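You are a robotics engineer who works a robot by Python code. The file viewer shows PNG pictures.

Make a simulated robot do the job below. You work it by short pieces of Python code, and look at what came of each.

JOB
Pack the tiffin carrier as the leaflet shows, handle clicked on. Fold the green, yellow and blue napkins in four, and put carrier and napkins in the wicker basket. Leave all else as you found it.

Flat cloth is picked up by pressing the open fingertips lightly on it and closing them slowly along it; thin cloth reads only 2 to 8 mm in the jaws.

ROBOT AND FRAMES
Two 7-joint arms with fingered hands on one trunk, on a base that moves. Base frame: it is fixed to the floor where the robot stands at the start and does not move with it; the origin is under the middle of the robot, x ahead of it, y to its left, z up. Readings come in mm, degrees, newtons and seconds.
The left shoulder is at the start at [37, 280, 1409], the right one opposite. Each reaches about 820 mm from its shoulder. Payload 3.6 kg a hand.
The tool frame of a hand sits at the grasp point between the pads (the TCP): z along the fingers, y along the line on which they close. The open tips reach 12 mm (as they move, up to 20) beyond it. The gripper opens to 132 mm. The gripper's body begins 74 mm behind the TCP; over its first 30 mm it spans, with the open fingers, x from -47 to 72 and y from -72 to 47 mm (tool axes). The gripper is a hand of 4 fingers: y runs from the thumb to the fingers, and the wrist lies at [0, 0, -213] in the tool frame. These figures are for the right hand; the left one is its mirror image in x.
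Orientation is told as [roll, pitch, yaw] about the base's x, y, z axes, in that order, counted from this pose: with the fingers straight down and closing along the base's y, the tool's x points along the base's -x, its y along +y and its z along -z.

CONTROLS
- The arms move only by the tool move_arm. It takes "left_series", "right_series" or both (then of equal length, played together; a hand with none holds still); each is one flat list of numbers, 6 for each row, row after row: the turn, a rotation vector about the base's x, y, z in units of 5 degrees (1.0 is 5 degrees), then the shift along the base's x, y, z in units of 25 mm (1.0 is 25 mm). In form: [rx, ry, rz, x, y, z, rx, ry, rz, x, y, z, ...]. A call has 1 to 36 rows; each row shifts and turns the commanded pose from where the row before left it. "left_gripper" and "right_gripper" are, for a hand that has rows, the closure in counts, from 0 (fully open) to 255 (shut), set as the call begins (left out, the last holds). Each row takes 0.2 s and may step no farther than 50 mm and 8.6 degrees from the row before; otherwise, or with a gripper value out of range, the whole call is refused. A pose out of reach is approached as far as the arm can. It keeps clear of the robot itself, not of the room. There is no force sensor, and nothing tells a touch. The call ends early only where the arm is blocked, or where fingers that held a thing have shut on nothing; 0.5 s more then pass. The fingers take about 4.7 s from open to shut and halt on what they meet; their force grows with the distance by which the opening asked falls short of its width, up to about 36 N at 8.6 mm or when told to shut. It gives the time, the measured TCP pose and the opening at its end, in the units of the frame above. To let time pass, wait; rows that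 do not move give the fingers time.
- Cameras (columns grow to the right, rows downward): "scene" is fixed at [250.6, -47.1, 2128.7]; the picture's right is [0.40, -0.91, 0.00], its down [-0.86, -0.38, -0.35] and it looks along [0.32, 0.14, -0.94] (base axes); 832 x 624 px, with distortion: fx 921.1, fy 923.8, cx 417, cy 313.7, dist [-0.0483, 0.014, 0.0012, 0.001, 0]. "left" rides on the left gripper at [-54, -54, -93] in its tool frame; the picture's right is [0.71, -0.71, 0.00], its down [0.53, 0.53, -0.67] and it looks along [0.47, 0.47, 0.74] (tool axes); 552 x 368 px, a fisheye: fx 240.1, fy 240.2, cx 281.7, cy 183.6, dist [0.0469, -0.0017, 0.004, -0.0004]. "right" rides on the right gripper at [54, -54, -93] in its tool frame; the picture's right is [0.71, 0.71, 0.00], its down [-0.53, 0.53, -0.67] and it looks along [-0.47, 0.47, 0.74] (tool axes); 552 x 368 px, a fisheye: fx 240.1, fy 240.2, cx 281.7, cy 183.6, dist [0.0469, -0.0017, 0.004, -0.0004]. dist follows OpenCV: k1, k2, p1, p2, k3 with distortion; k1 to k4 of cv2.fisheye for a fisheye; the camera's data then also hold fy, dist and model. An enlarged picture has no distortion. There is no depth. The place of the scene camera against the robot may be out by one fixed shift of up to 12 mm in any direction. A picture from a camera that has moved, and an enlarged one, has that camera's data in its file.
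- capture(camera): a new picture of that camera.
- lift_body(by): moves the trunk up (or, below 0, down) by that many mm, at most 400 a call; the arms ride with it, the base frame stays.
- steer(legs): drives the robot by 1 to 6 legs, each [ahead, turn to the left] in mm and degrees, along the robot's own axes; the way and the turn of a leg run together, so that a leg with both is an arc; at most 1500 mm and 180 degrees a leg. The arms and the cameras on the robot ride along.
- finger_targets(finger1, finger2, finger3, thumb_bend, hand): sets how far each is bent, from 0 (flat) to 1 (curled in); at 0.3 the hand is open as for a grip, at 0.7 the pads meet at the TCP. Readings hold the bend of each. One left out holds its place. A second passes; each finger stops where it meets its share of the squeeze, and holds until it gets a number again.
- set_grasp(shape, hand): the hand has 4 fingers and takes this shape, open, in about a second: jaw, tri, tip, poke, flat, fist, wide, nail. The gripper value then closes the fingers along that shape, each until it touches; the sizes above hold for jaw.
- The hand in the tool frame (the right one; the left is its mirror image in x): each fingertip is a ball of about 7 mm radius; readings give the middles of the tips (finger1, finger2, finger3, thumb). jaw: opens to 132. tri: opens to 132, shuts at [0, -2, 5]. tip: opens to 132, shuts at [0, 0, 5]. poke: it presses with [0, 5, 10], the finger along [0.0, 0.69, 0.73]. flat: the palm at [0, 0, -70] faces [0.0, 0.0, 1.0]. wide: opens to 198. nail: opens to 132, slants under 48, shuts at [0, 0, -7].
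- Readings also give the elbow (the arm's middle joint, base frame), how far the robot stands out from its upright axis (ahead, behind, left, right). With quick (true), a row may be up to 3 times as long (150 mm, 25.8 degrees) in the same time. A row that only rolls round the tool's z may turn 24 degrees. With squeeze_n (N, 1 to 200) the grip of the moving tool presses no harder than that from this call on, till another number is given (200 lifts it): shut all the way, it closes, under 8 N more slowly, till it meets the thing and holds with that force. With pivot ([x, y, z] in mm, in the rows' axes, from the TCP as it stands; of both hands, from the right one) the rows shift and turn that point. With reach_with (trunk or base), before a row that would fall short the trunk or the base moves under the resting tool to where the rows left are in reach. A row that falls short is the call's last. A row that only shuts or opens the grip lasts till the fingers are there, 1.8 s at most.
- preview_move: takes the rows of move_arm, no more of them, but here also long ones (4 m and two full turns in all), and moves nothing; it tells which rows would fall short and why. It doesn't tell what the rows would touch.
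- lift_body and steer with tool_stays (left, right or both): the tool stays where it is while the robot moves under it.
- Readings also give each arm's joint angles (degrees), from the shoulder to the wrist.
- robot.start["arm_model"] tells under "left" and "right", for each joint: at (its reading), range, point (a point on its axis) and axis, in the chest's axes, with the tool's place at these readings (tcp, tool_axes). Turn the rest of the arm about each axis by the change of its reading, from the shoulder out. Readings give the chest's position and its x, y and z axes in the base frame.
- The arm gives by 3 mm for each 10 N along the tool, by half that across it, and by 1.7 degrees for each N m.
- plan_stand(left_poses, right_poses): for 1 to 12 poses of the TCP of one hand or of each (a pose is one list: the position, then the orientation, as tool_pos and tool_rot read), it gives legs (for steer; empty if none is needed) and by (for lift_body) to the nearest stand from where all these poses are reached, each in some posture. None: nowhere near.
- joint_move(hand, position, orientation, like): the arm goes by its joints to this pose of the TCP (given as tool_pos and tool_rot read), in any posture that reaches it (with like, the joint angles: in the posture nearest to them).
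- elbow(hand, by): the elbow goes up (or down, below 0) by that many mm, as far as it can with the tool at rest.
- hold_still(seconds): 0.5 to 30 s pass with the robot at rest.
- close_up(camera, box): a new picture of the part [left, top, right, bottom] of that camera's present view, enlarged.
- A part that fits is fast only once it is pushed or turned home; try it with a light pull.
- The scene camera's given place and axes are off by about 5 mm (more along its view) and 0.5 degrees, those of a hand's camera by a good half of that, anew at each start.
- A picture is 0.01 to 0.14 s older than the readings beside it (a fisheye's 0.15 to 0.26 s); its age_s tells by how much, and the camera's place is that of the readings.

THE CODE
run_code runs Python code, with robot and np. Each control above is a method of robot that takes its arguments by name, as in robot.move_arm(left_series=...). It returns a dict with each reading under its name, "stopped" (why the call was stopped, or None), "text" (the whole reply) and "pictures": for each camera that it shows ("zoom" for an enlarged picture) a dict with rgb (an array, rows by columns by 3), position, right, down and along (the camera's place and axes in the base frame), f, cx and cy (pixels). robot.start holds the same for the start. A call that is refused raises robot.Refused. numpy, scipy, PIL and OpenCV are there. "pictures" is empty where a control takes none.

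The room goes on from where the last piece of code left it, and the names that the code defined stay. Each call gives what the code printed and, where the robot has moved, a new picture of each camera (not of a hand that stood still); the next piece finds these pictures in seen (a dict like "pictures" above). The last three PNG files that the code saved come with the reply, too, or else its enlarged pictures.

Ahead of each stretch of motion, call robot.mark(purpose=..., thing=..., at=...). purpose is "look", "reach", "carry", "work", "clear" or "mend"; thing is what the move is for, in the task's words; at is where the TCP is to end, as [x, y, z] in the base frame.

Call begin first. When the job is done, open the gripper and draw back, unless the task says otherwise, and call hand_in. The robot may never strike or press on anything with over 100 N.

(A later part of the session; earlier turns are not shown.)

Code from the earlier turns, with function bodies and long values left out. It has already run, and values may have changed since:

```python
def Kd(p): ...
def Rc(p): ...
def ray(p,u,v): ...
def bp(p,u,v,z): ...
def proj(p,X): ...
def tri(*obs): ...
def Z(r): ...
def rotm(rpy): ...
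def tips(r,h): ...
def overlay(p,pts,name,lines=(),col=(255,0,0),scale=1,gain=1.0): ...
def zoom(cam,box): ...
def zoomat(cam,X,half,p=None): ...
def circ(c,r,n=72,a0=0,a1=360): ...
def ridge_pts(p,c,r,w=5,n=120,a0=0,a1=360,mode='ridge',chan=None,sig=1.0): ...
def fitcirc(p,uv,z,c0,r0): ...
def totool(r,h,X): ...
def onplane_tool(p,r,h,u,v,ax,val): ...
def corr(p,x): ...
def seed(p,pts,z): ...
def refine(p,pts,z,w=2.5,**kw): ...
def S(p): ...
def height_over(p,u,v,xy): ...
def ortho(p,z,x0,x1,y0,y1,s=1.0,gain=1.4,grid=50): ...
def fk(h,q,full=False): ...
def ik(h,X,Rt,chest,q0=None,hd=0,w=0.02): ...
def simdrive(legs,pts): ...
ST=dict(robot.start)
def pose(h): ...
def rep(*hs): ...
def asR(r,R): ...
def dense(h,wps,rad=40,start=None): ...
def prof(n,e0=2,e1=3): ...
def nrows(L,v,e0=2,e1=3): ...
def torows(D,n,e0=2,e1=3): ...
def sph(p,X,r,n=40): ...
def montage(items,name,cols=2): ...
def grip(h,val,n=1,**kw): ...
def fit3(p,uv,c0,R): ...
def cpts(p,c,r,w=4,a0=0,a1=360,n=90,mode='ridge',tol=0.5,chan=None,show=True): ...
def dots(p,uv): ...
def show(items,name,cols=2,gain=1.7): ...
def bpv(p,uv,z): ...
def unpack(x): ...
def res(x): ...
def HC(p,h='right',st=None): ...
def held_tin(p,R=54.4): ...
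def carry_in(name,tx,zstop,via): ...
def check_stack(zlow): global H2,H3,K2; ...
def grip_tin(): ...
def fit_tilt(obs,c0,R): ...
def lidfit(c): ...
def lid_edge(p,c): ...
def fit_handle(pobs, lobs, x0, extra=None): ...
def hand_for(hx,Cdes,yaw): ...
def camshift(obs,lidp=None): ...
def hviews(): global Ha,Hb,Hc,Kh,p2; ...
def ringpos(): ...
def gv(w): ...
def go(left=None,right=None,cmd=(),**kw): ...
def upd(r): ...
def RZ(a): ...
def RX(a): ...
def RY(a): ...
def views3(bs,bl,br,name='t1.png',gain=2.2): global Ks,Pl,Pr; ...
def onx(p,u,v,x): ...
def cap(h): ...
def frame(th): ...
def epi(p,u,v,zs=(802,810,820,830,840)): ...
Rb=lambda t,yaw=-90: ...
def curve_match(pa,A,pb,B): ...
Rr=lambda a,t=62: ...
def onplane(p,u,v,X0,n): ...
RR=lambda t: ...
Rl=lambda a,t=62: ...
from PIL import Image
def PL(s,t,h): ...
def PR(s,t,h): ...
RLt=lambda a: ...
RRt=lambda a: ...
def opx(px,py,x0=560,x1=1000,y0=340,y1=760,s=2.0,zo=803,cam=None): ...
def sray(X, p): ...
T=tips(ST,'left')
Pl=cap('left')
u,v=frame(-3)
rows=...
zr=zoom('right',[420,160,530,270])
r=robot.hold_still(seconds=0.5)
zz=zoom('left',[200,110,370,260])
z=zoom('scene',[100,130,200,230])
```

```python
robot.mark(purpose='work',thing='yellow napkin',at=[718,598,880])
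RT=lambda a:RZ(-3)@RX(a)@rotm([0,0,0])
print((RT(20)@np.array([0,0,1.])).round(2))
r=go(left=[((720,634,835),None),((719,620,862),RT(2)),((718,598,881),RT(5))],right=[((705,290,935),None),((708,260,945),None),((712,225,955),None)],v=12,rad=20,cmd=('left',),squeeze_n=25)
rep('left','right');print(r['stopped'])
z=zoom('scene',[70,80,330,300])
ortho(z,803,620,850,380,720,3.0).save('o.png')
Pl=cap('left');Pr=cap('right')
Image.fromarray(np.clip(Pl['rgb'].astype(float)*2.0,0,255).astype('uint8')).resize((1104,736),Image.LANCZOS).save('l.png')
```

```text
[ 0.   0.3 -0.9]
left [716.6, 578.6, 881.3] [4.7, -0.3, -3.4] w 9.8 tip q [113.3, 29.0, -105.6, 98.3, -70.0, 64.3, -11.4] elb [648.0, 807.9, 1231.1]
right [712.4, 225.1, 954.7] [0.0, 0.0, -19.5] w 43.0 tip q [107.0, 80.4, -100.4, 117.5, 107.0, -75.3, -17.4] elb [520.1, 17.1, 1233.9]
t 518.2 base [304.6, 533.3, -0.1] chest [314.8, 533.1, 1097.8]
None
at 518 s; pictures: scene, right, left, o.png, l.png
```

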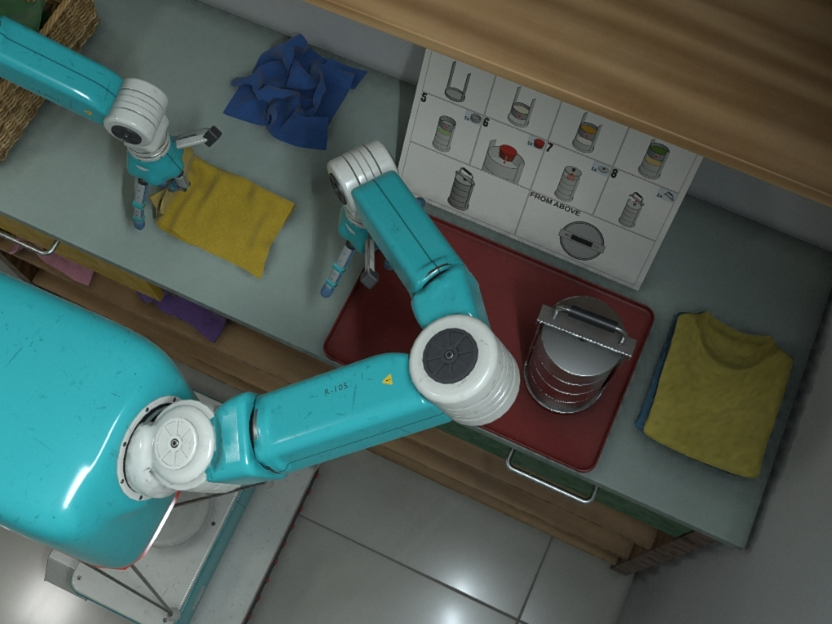

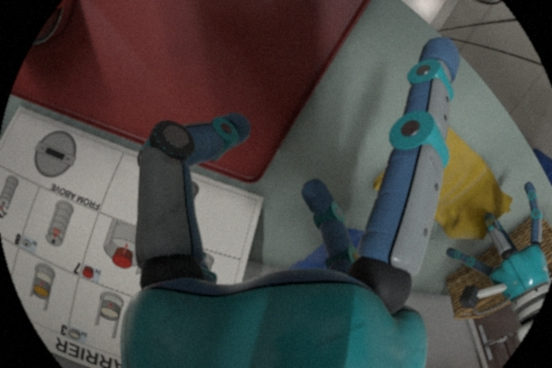

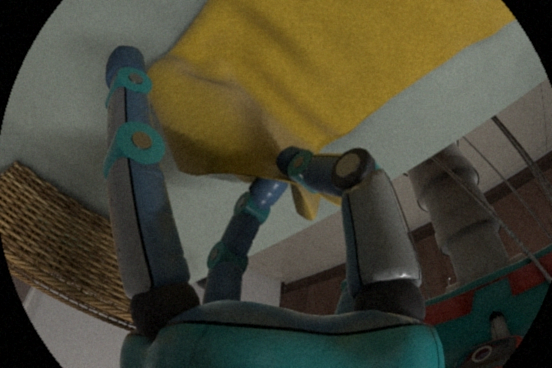

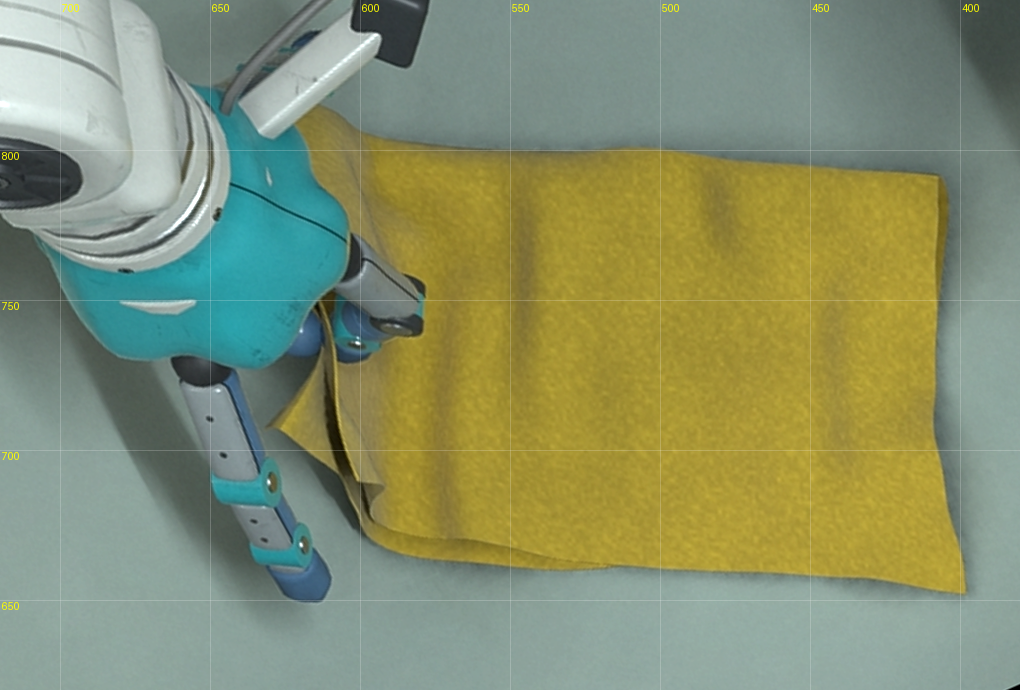

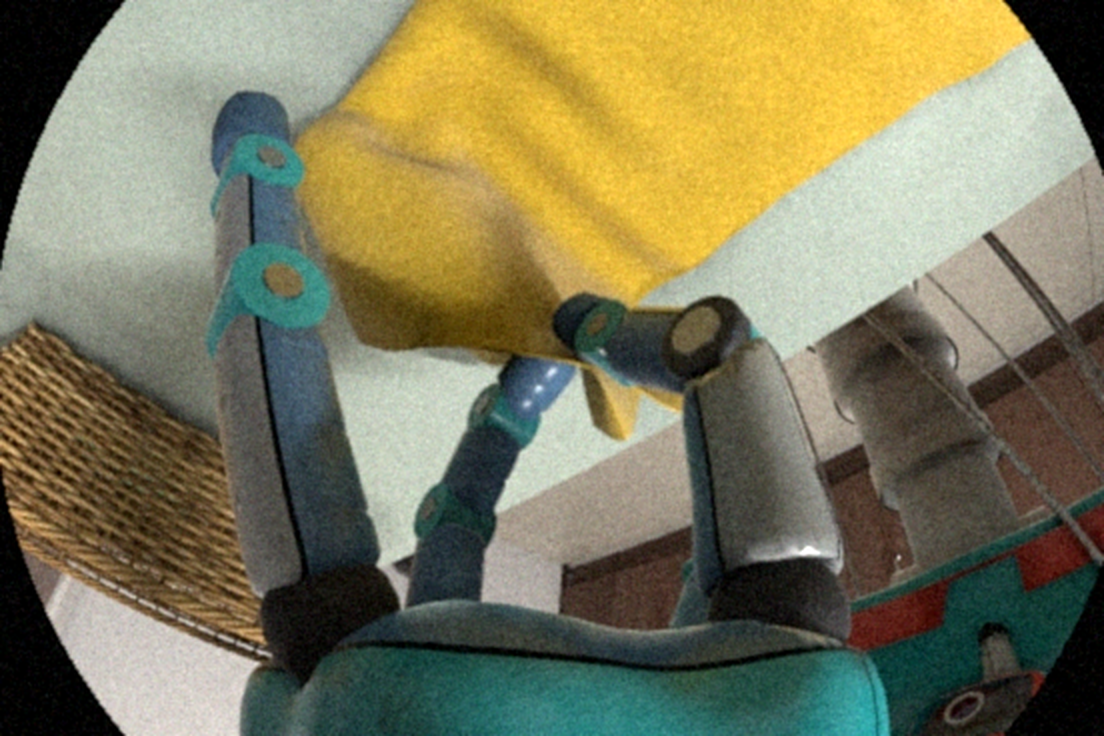

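```python
robot.mark(purpose='work',thing='yellow napkin',at=[712,484,850])
r=go(left=[((716,548,893),RT(9)),((714,512,882),RT(15)),((713,492,864),RT(19)),((712,484,850),RT(21))],v=13,rad=20,squeeze_n=25)
rep('left');print(r['stopped'])
z=zoom('scene',[130,120,330,300])
ortho(z,803,620,850,380,650,4.0).save('o.png')
Pl=cap('left');Pr=cap('right')
Image.fromarray(np.clip(Pl['rgb'].astype(float)*2.0,0,255).astype('uint8')).resize((1104,736),Image.LANCZOS).save('l.png')
zr=zoom('right',[400,110,540,250]);Image.fromarray(np.clip(zr['rgb'].astype(float)*2.0,0,255).astype('uint8')).save('r.png')
```

```text
left [712.5, 483.7, 849.7] [20.9, -0.1, -2.7] w 9.8 tip q [99.6, 0.1, -88.9, 64.2, -85.2, 95.6, -10.4] elb [639.9, 680.1, 1121.0]
t 522.0 base [304.6, 533.3, -0.1] chest [314.4, 533.0, 1100.9]
None
at 522 s; pictures: scene, left, o.png, l.png, r.png
```

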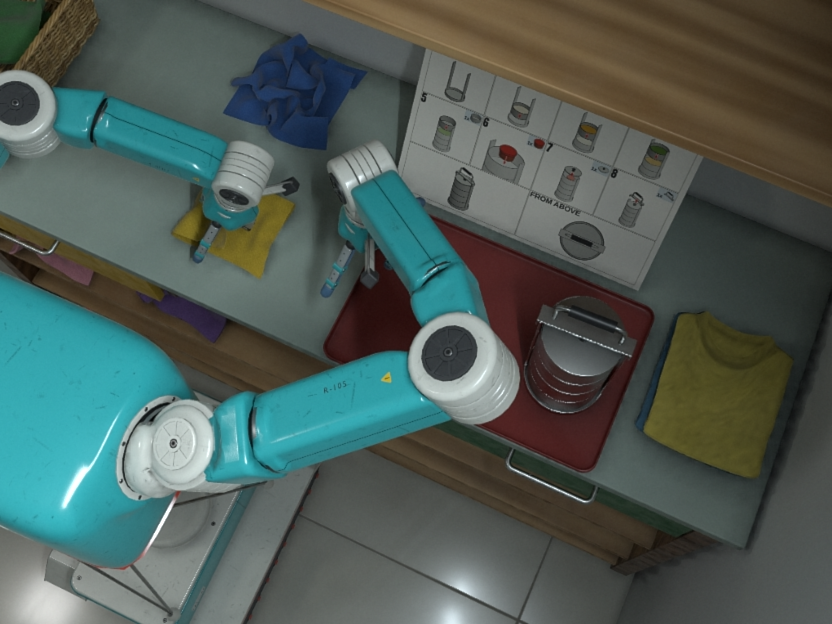

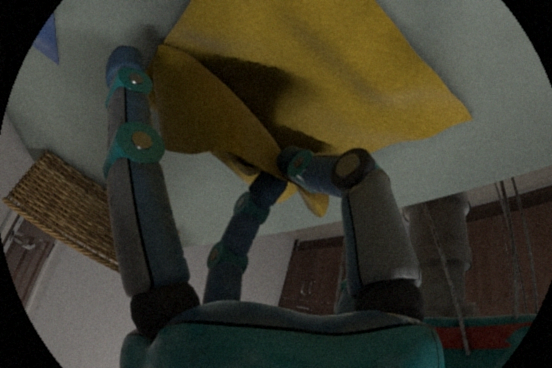

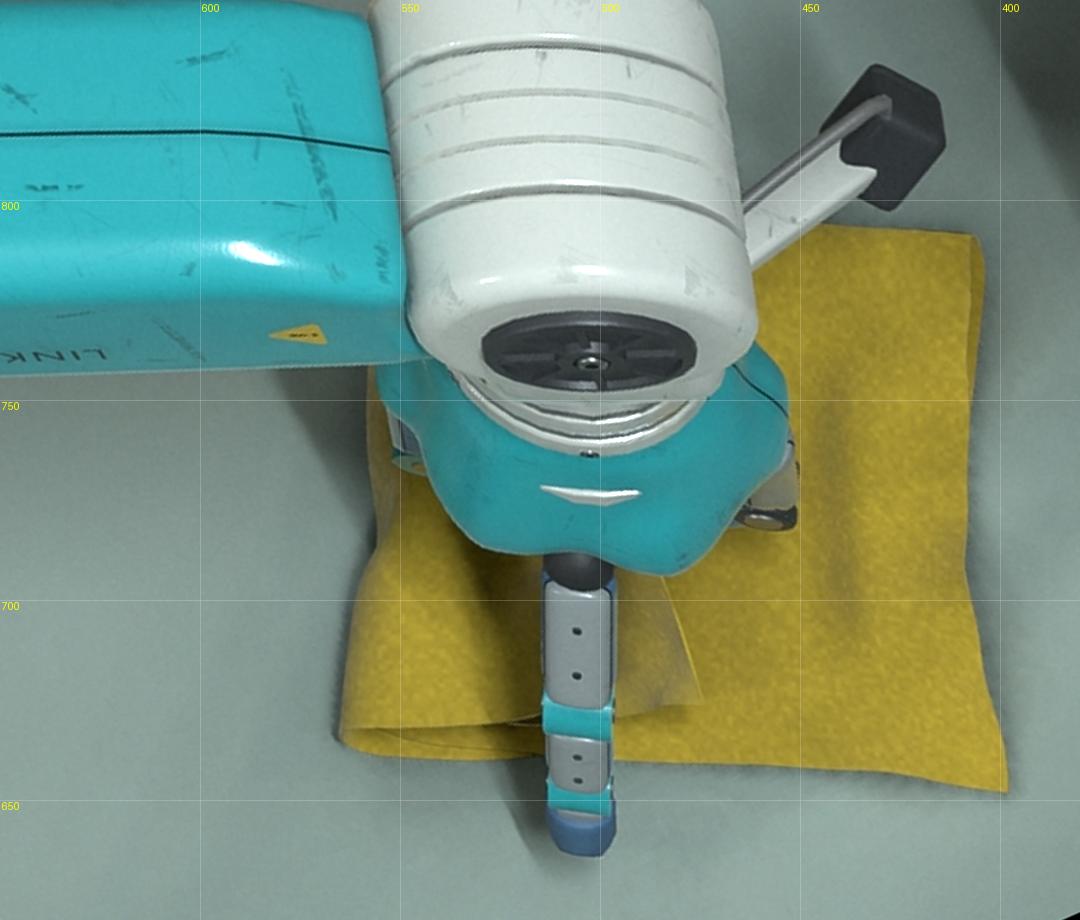

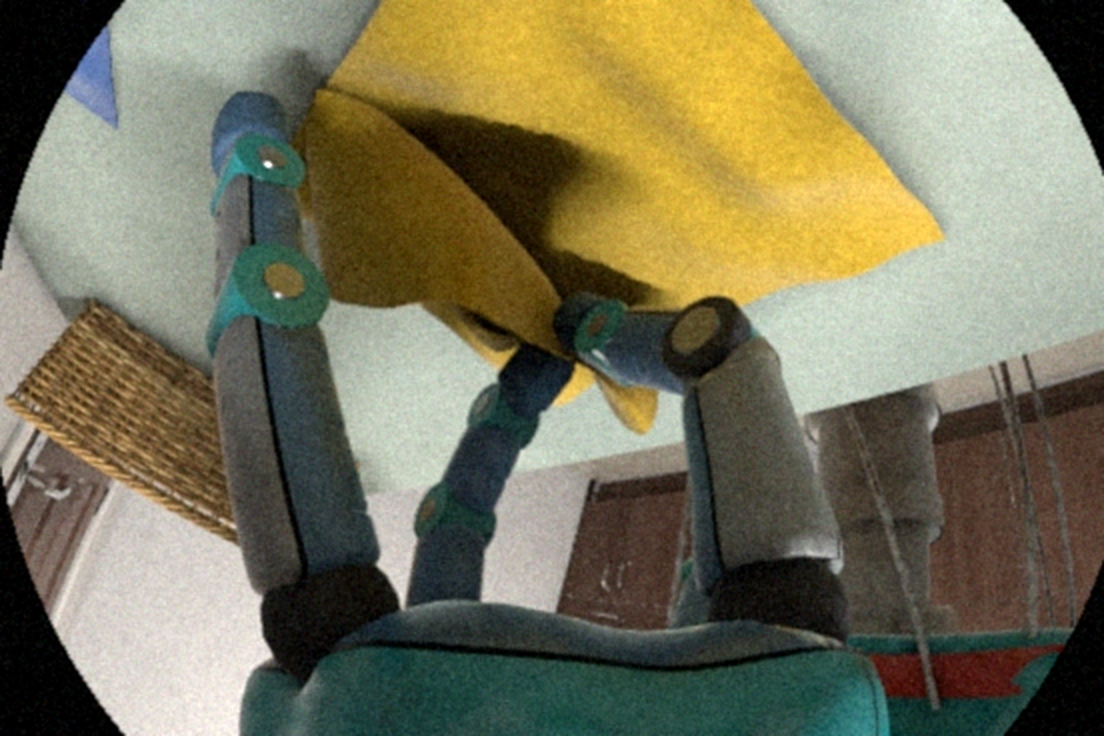

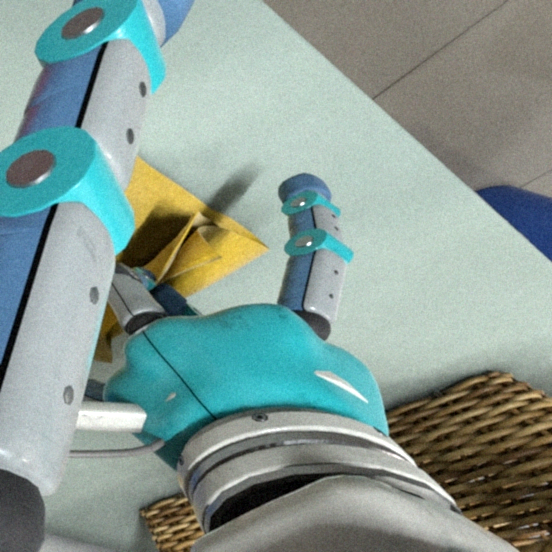

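```python
for zz in (806,815,825): print(zz,bp(Pl,160,44,zz),bp(Pl,471,119,zz))
for a in (20,12,6):
    X=np.array([711,450,828.]);Rm=RT(a)
    try: print(a,ik('left',X,Rm,np.array([314.4,533,1100.9]),q0=ST['left_joint angles']))
    except Exception as e: print('ik',e)
print([ (j['range']) for j in robot.start['arm_model']['left']['joints']] if 'joints' in robot.start['arm_model']['left'] else robot.start['arm_model']['left'].keys())
r=go(left=[((713,470,858),RT(16)),((712,456,846),RT(12)),((711,449,828),RT(10))],v=10,rad=12,dry=True)
print(r['text'][:600] if isinstance(r,dict) else r)
zz=zoom('left',[110,0,370,230]);Image.fromarray(np.clip(zz['rgb'].astype(float)*2.6,0,255).astype('uint8')).resize((900,int(900*zz['rgb'].shape[0]/zz['rgb'].shape[1])),Image.LANCZOS).save('z.png')
```

```text
806 [806.8 507.2 806. ] [656.4 399.4 806. ]
815 [803.2 498.4 815. ] [664.9 399.3 815. ]
825 [799.2 488.7 825. ] [674.4 399.2 825. ]
20 (array([ 95.9,  -9.4, -90.2,  51.1, -85.6,  93.6, -15.2]), 0.006377708743918446, array([[ 333.1,  747.6, 1102.4],
       [ 353. ,  809.1, 1123.6],
       [ 436.3,  766.5, 1119.6],
       [ 617.7,  642.7, 1101.1],
       [ 665.5,  561.2, 1081. ],
       [ 707.2,  377.3, 1028.1],
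       [ 708.2,  396.1,  976.4]]))
12 (array([ 94.2,  -2.2, -87.9,  61.9, -86.6,  87.2, -11.5]), 0.0009165495297085498, array([[ 333.1,  747.6, 1102.4],
       [ 353.1,  809.2, 1123.1],
       [ 441.1,  777.6, 1120.2],
       [ 636.9,  677.5, 1105.6],
       [ 679.4,  593.1, 1085.4],
       [ 708.7,  405.8, 1036.3],
       [ 709.3,  417.3,  982.5]]))
6 (array([ 92.4,   2.5, -86.3,  68.5, -87.9,  82.6,  -9.7]), 0.0029311914036583638, array([[ 333.1,  747.6, 1102.4],
       [ 353.1,  809.4, 1122.5],
       [ 443.6,  785.6, 1119.2],
       [ 647.3,  702.9, 1104.7],
       [ 686.9,  617. , 1085. ],
       [ 709.8,  427.8, 1039.7],
       [ 710.2,  433.6,  985. ]]))
dict_keys(['at', 'range', 'point', 'axis', 'slides', 'tcp', 'tool_axes'])
every row is in reach
left fingertips at the last pose, as now bent (base frame): [[796.0, 444.0, 828.0], [711.0, 453.0, 828.0], [635.0, 454.0, 824.0], [710.0, 441.0, 824.0]] 9
None
at 522 s; pictures: scene, z.png
```

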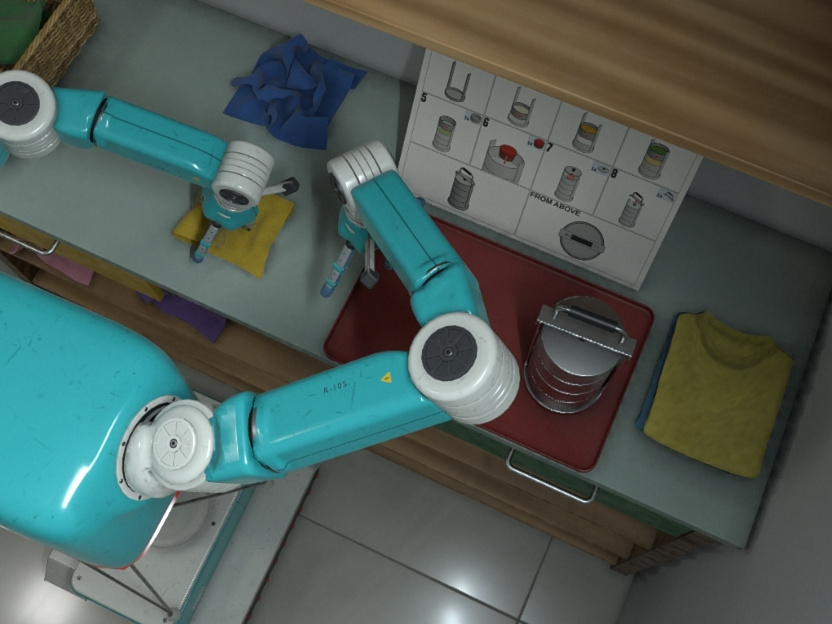

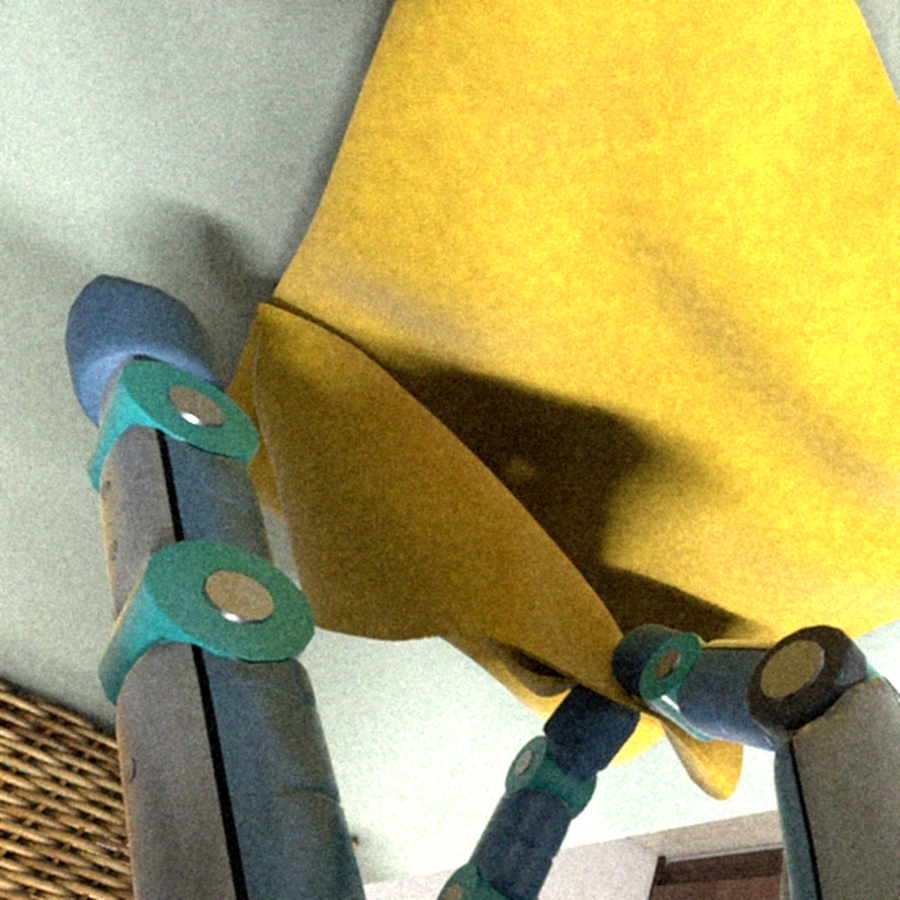

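```python
k=zz['rgb'].shape[1]/900
Xp=np.array(ST['left_tool_pos'])
for nm,(a,b) in dict(corner=(320,630),bend=(265,303),mid=(440,637),back=(255,490)).items():
    print(nm,[ (bp(zz,a*k,b*k,h).round(),round(np.linalg.norm(bp(zz,a*k,b*k,h)-Xp))) for h in (810,825,840,855,870)])
print(tips(ST,'left'))
z=zoom('scene',[160,160,300,270]);Image.fromarray(np.clip(z['rgb'].astype(float)*1.5,0,255).astype('uint8')).save('s.png')
zr=zoom('right',[340,130,470,260]);Image.fromarray(np.clip(zr['rgb'].astype(float)*2.0,0,255).astype('uint8')).save('r.png')
```

```text
corner [(array([766., 611., 810.]), 143), (array([765., 581., 825.]), 113), (array([765., 552., 840.]), 86), (array([764., 522., 855.]), 64), (array([764., 492., 870.]), 56)]
bend [(array([805., 503., 810.]), 102), (array([799., 489., 825.]), 90), (array([793., 474., 840.]), 81), (array([787., 459., 855.]), 78), (array([781., 445., 870.]), 81)]
mid [(array([735., 570., 810.]), 98), (array([739., 546., 825.]), 72), (array([743., 522., 840.]), 50), (array([746., 498., 855.]), 37), (array([750., 474., 870.]), 44)]
back [(array([797., 560., 810.]), 120), (array([792., 537., 825.]), 99), (array([787., 515., 840.]), 82), (array([782., 492., 855.]), 71), (array([778., 470., 870.]), 70)]
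[[797.6 479.8 849.8]
 [712.4 487.6 849.9]
 [636.9 487.6 846.5]
 [712.6 477.1 844. ]]
at 522 s; pictures: s.png, r.png
```

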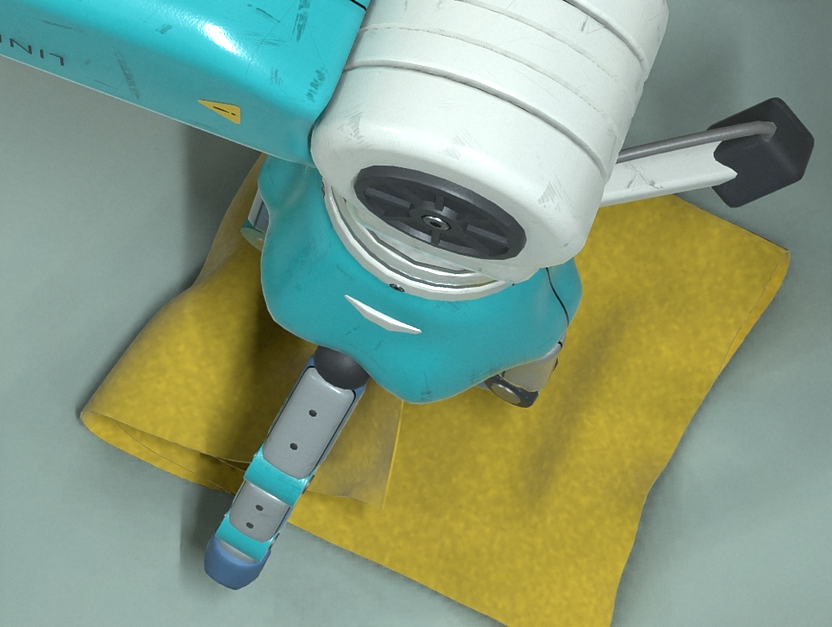

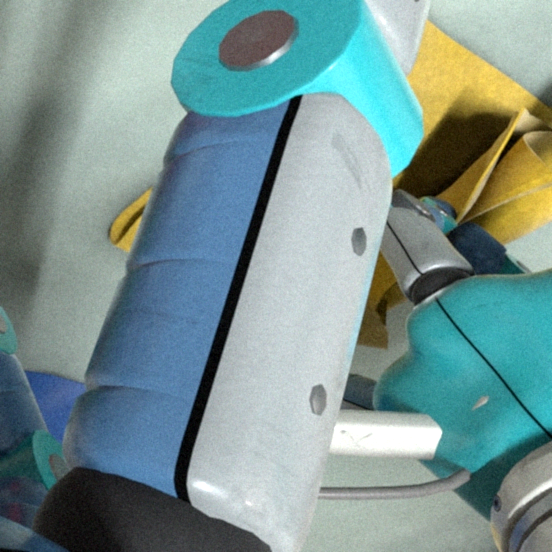

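```python
robot.mark(purpose='work',thing='yellow napkin',at=[712,449,829])
r=go(left=[((713,468,852),RT(16)),((712,455,842),RT(13)),((712,449,829),RT(12))],v=9,rad=12,squeeze_n=25)
rep('left');print(r['stopped'])
z=zoom('scene',[130,120,330,300])
ortho(z,803,620,850,380,650,4.0).save('o.png')
Pl=cap('left')
Image.fromarray(np.clip(Pl['rgb'].astype(float)*2.0,0,255).astype('uint8')).resize((1104,736),Image.LANCZOS).save('l.png')
```

```text
left [711.5, 448.7, 829.4] [12.2, 0.2, -3.2] w 9.6 tip q [96.5, -1.3, -85.8, 62.2, -88.0, 89.3, -11.5] elb [639.2, 678.1, 1099.9]
t 524.2 base [304.6, 533.3, -0.1] chest [314.5, 532.9, 1097.6]
None
at 524 s; pictures: scene, left, o.png, l.png
```

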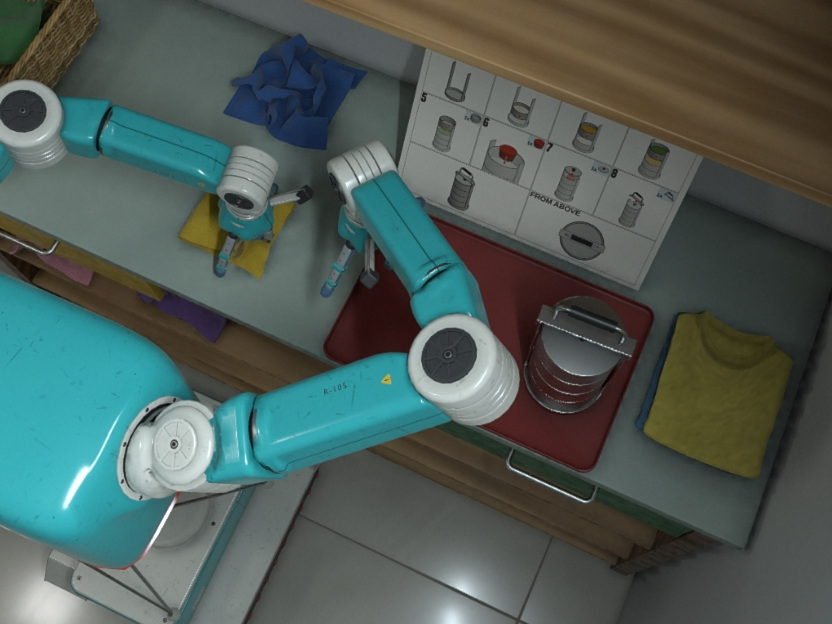

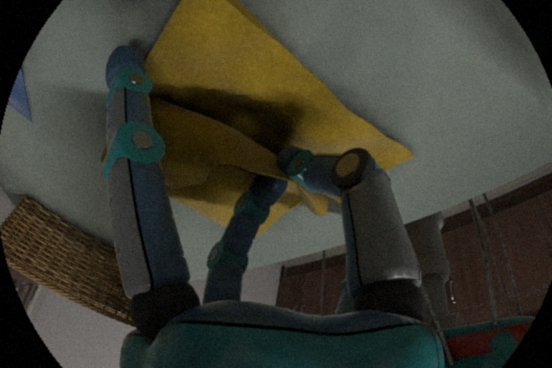

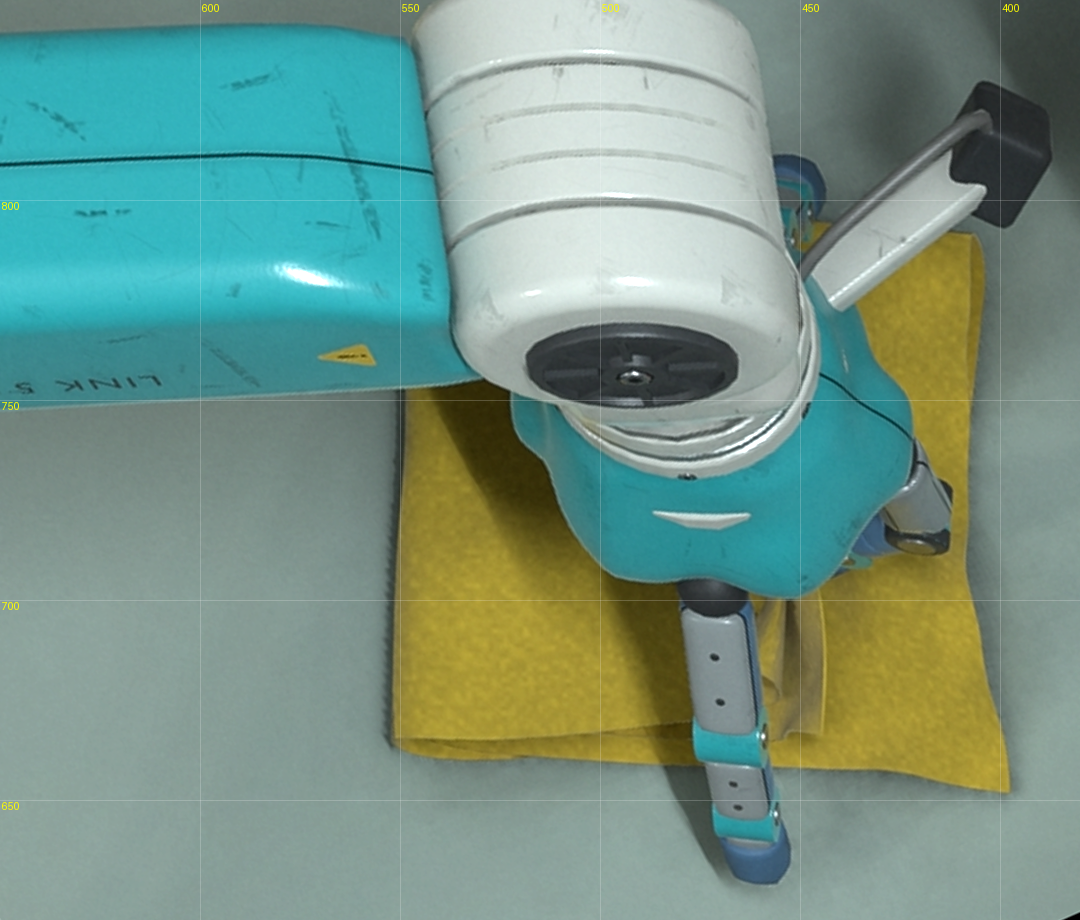

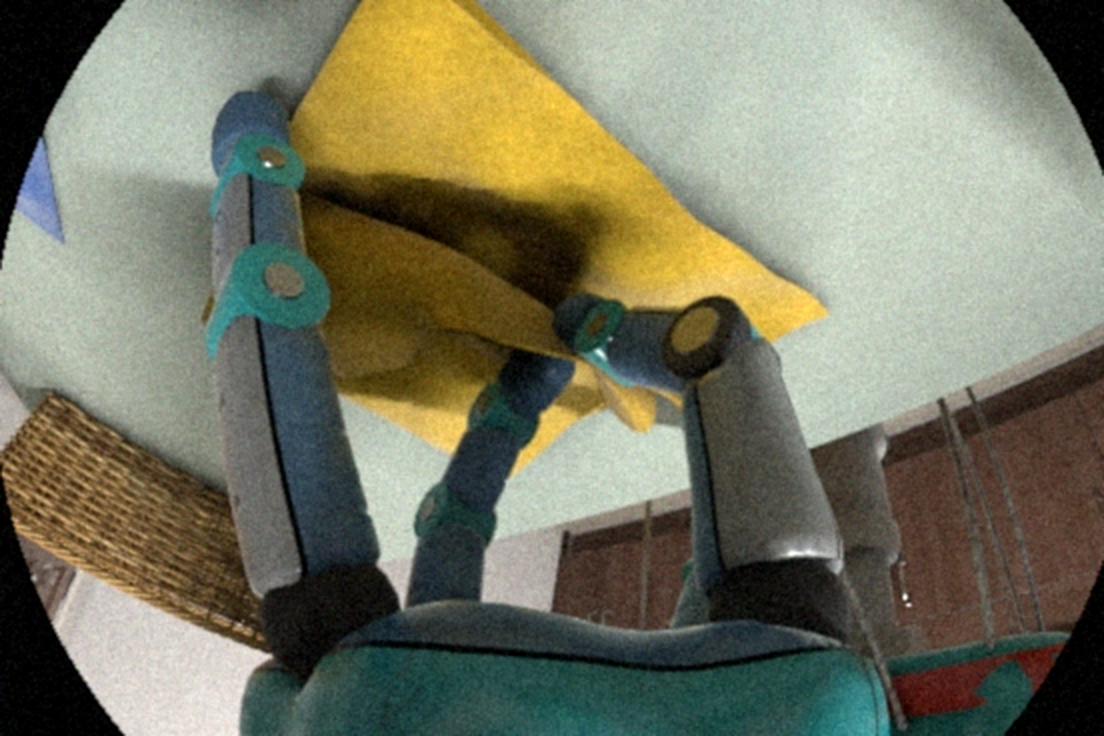

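```python
robot.mark(purpose='clear',thing='yellow napkin',at=[712,415,830])
r=grip('left',gv(22),n=1);rep('left')
r=go(left=[((711,430,827),RT(8)),((710,408,827),RT(3)),((711,402,850),RT(1)),((730,450,895),RZ(10)@RT(0)),((775,560,915),rotm([0,0,20]))],v=16,rad=12)
rep('left');print(r['stopped'])
z=zoom('scene',[130,120,330,300])
ortho(z,803,620,850,380,650,4.0).save('o.png')
Pl=cap('left')
Image.fromarray(np.clip(Pl['rgb'].astype(float)*2.0,0,255).astype('uint8')).resize((1104,736),Image.LANCZOS).save('l.png')
```

```text
left [711.6, 448.8, 829.1] [12.2, 0.2, -3.3] w 22.8 tip q [96.5, -1.3, -85.8, 62.2, -88.0, 89.3, -11.5] elb [639.2, 678.1, 1099.9]
t 525.5 base [304.6, 533.3, -0.1] chest [314.7, 533.0, 1097.6]
left [775.7, 560.4, 915.1] [0.0, 0.1, 20.0] w 23.0 tip q [91.1, 26.8, -71.6, 82.9, -89.1, 91.3, 4.0] elb [667.2, 828.8, 1123.1]
t 529.7 base [304.6, 533.3, -0.1] chest [314.8, 533.1, 1097.4]
None
at 530 s; pictures: scene, left, o.png, l.png
```

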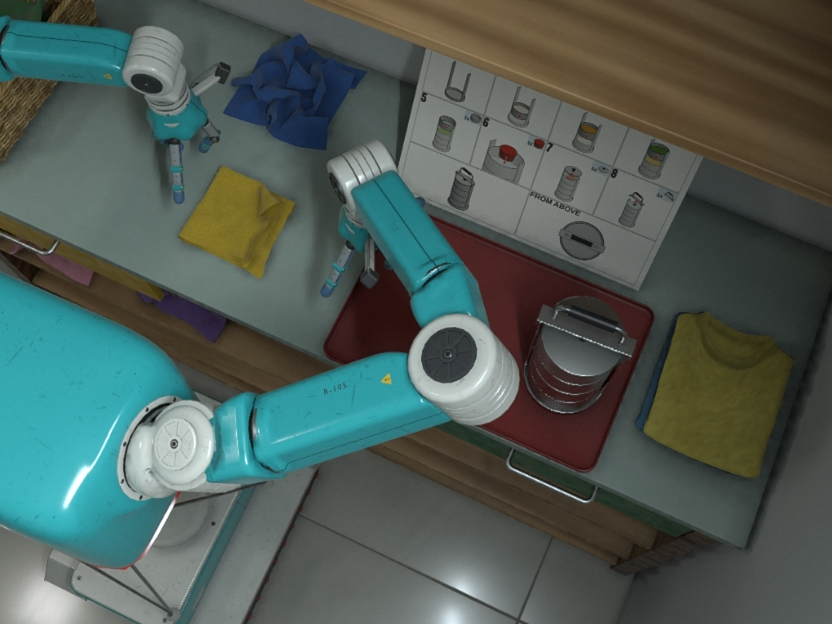

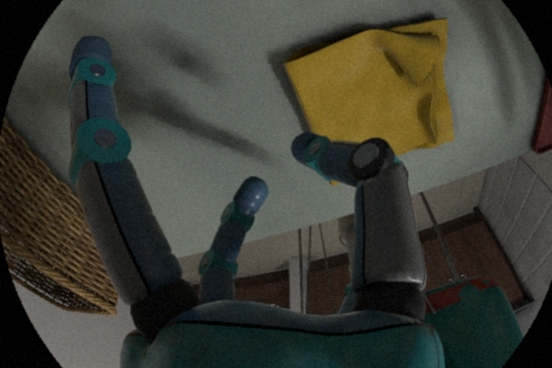

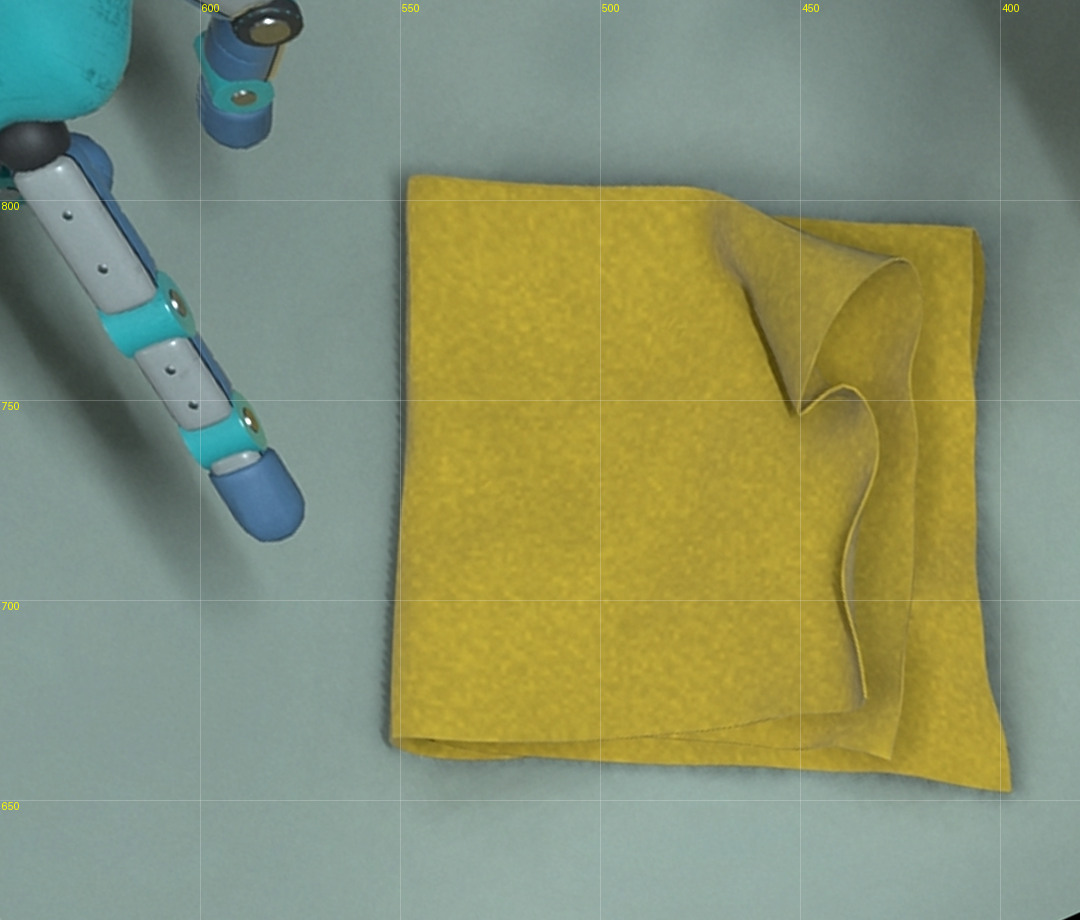

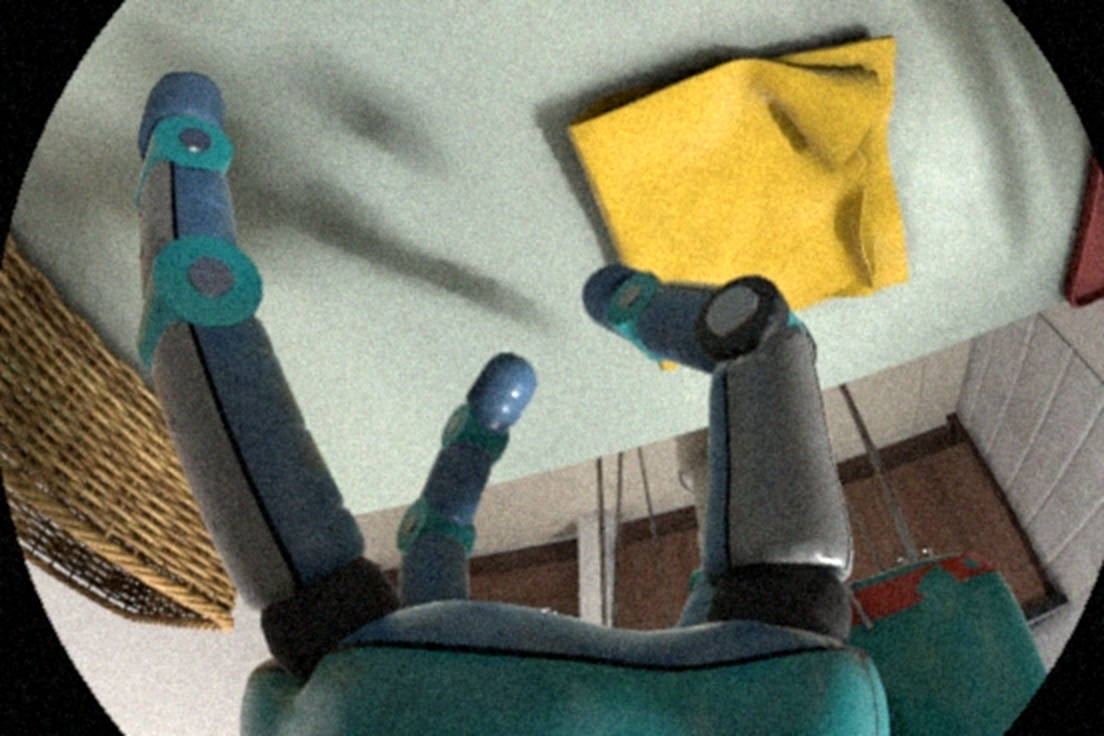

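```python
ortho(Pl,806,640,840,390,610,4.0,gain=2.0).save('o.png')
robot.mark(purpose='reach',thing='yellow napkin',at=[738,540,813])
r=go(left=[((745,544,865),rotm([0,0,6])),((738,541,830),rotm([0,0,1]))],lg=gv(32),v=18,rad=25)
rep('left');print(tips(ST,'left'))
Pl=cap('left')
ortho(Pl,806,640,840,450,610,5.0,gain=2.0,grid=10).save('o2.png')
z=zoom('scene',[160,150,300,290])
ortho(z,806,640,840,450,610,5.0,grid=10).save('o3.png')
```

```text
left [737.9, 540.8, 829.5] [0.1, 0.0, 1.0] w 31.9 tip q [84.5, 22.8, -77.6, 87.8, -96.3, 84.3, -7.6] elb [664.9, 818.8, 1077.1]
t 531.9 base [304.6, 533.3, -0.1] chest [314.7, 533.1, 1097.4]
[[833.9 542.4 839.7]
 [738.1 563.7 824.4]
 [642.9 539.1 837.1]
 [738.4 517.9 824.7]]
at 532 s; pictures: scene, left, o.png, o2.png, o3.png
```

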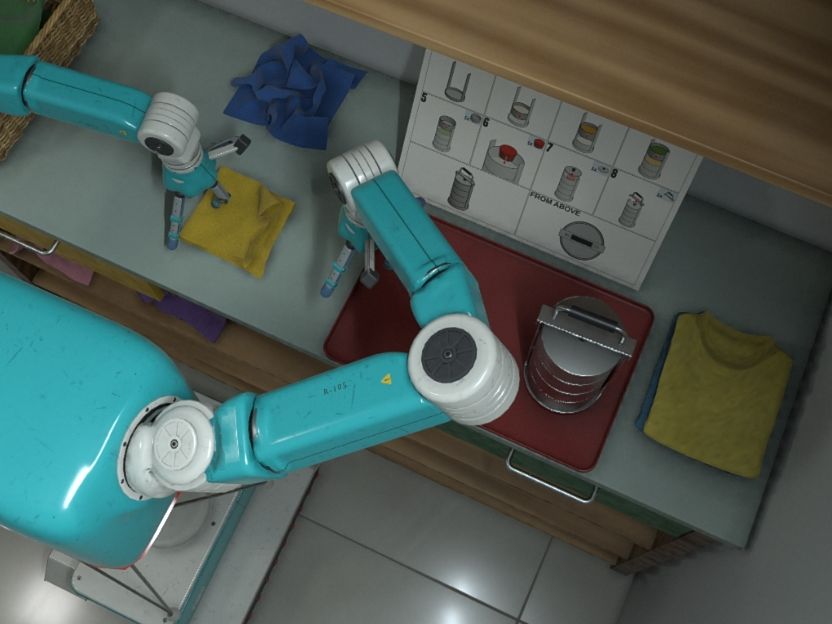

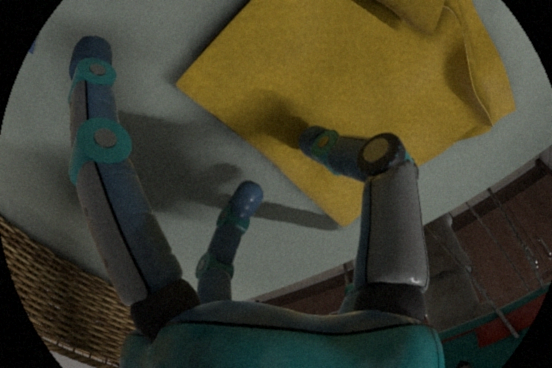

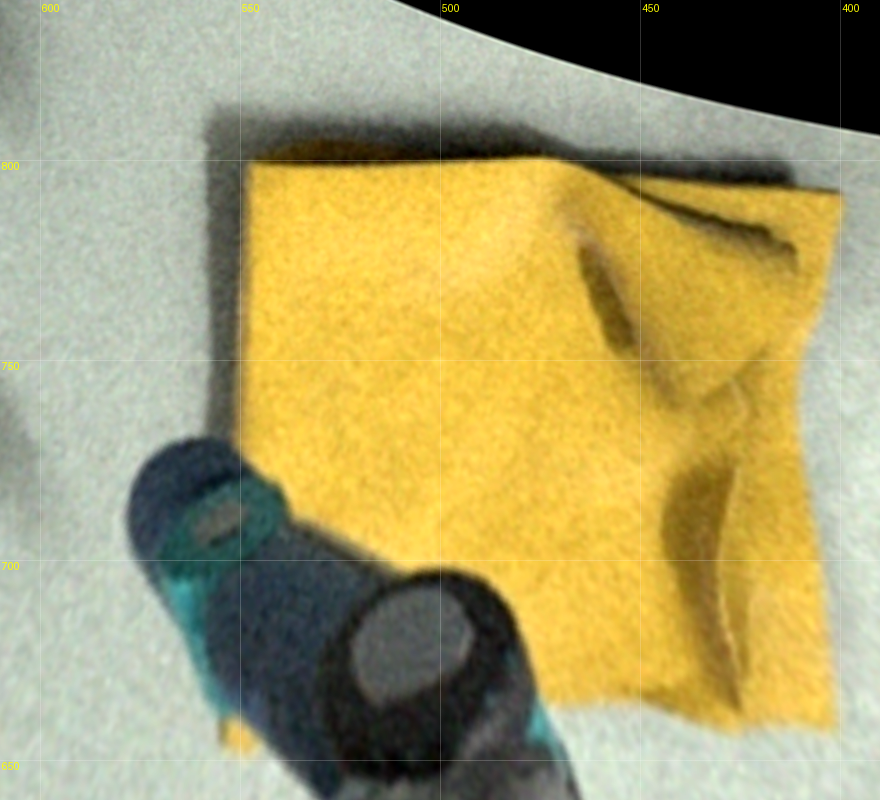

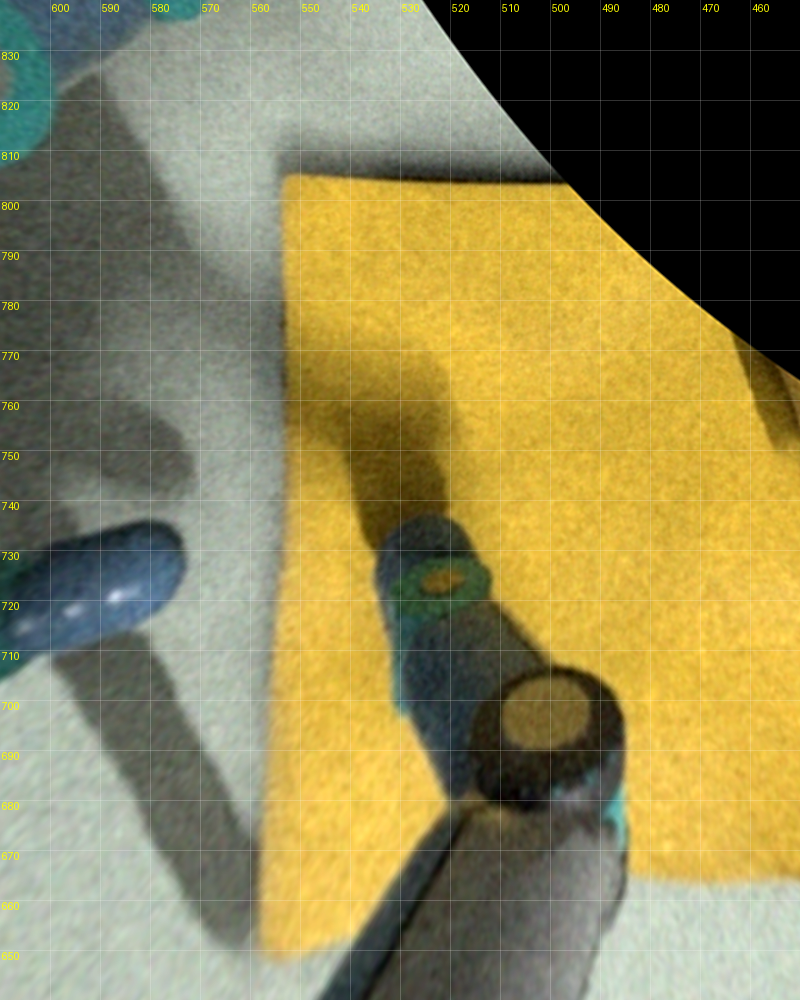

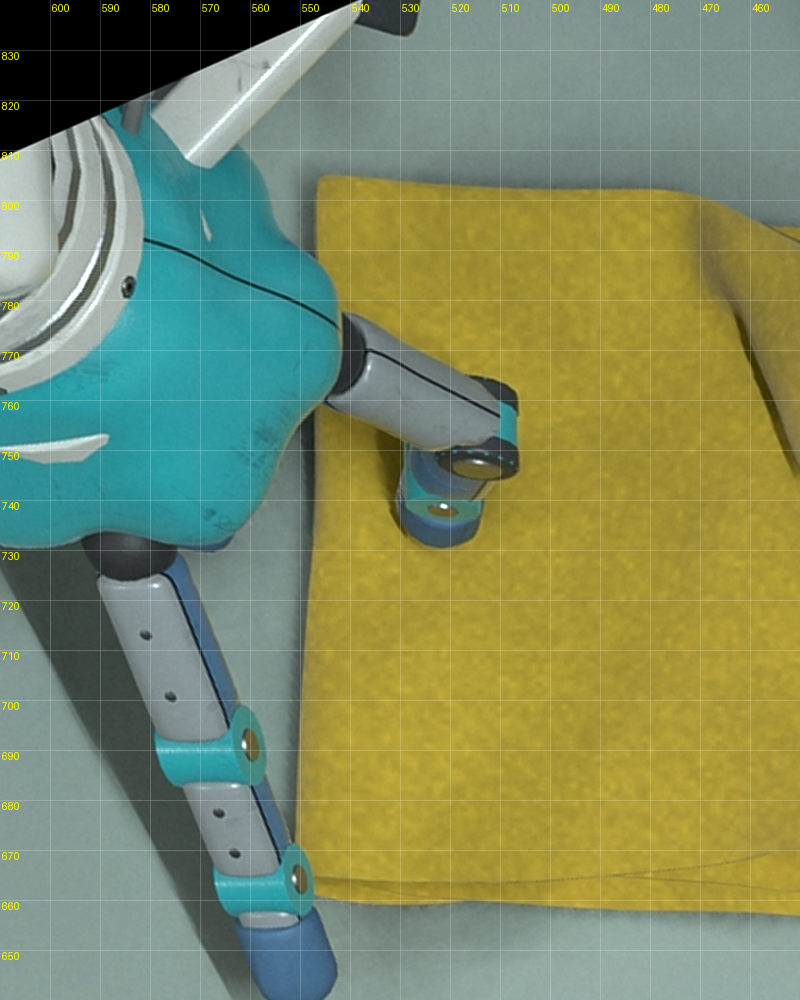

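```python
r=go(left=[((736,537.8,813),rotm([0,0,1]))],v=7,squeeze_n=25);rep('left');print(tips(ST,'left'))
rows=[]
for i in range(7): rows+=[0,0,0,0,-2.1/25,0]
r=robot.move_arm(left_series=rows,left_gripper=255,squeeze_n=25);upd(r);rep('left');print(r['stopped'],tips(ST,'left'))
zz=zoom('left',[150,40,400,260]);Image.fromarray(np.clip(zz['rgb'].astype(float)*2.2,0,255).astype('uint8')).resize((900,int(900*zz['rgb'].shape[0]/zz['rgb'].shape[1])),Image.LANCZOS).save('z.png')
z=zoom('scene',[160,150,300,290]);Image.fromarray(np.clip(z['rgb'].astype(float)*1.5,0,255).astype('uint8')).save('s.png')
zr=zoom('right',[440,140,550,260]);Image.fromarray(np.clip(zr['rgb'].astype(float)*2.0,0,255).astype('uint8')).save('r.png')
```

```text
left [736.8, 536.8, 816.0] [-0.2, -0.2, 1.1] w 32.4 tip q [83.4, 21.7, -78.5, 86.9, -97.6, 82.9, -7.3] elb [664.1, 815.9, 1069.1]
t 533.0 base [304.6, 533.3, -0.1] chest [314.6, 533.0, 1097.4]
[[832.7 538.6 826.5]
 [737.  559.7 810.8]
 [641.8 535.  823.3]
 [737.1 516.2 811.9]]
left [736.4, 524.7, 819.6] [0.5, -0.3, 1.1] w 0.0 tip q [84.5, 19.2, -78.4, 84.3, -97.2, 83.8, -7.3] elb [665.1, 800.9, 1070.8]
t 534.9 base [304.6, 533.3, -0.1] chest [313.6, 533.4, 1097.6]
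None [[832.3 526.4 830.3]
 [736.1 537.5 809.1]
 [642.3 523.  827.1]
 [736.2 522.4 813.7]]
at 535 s; pictures: scene, left, z.png, s.png, r.png
```

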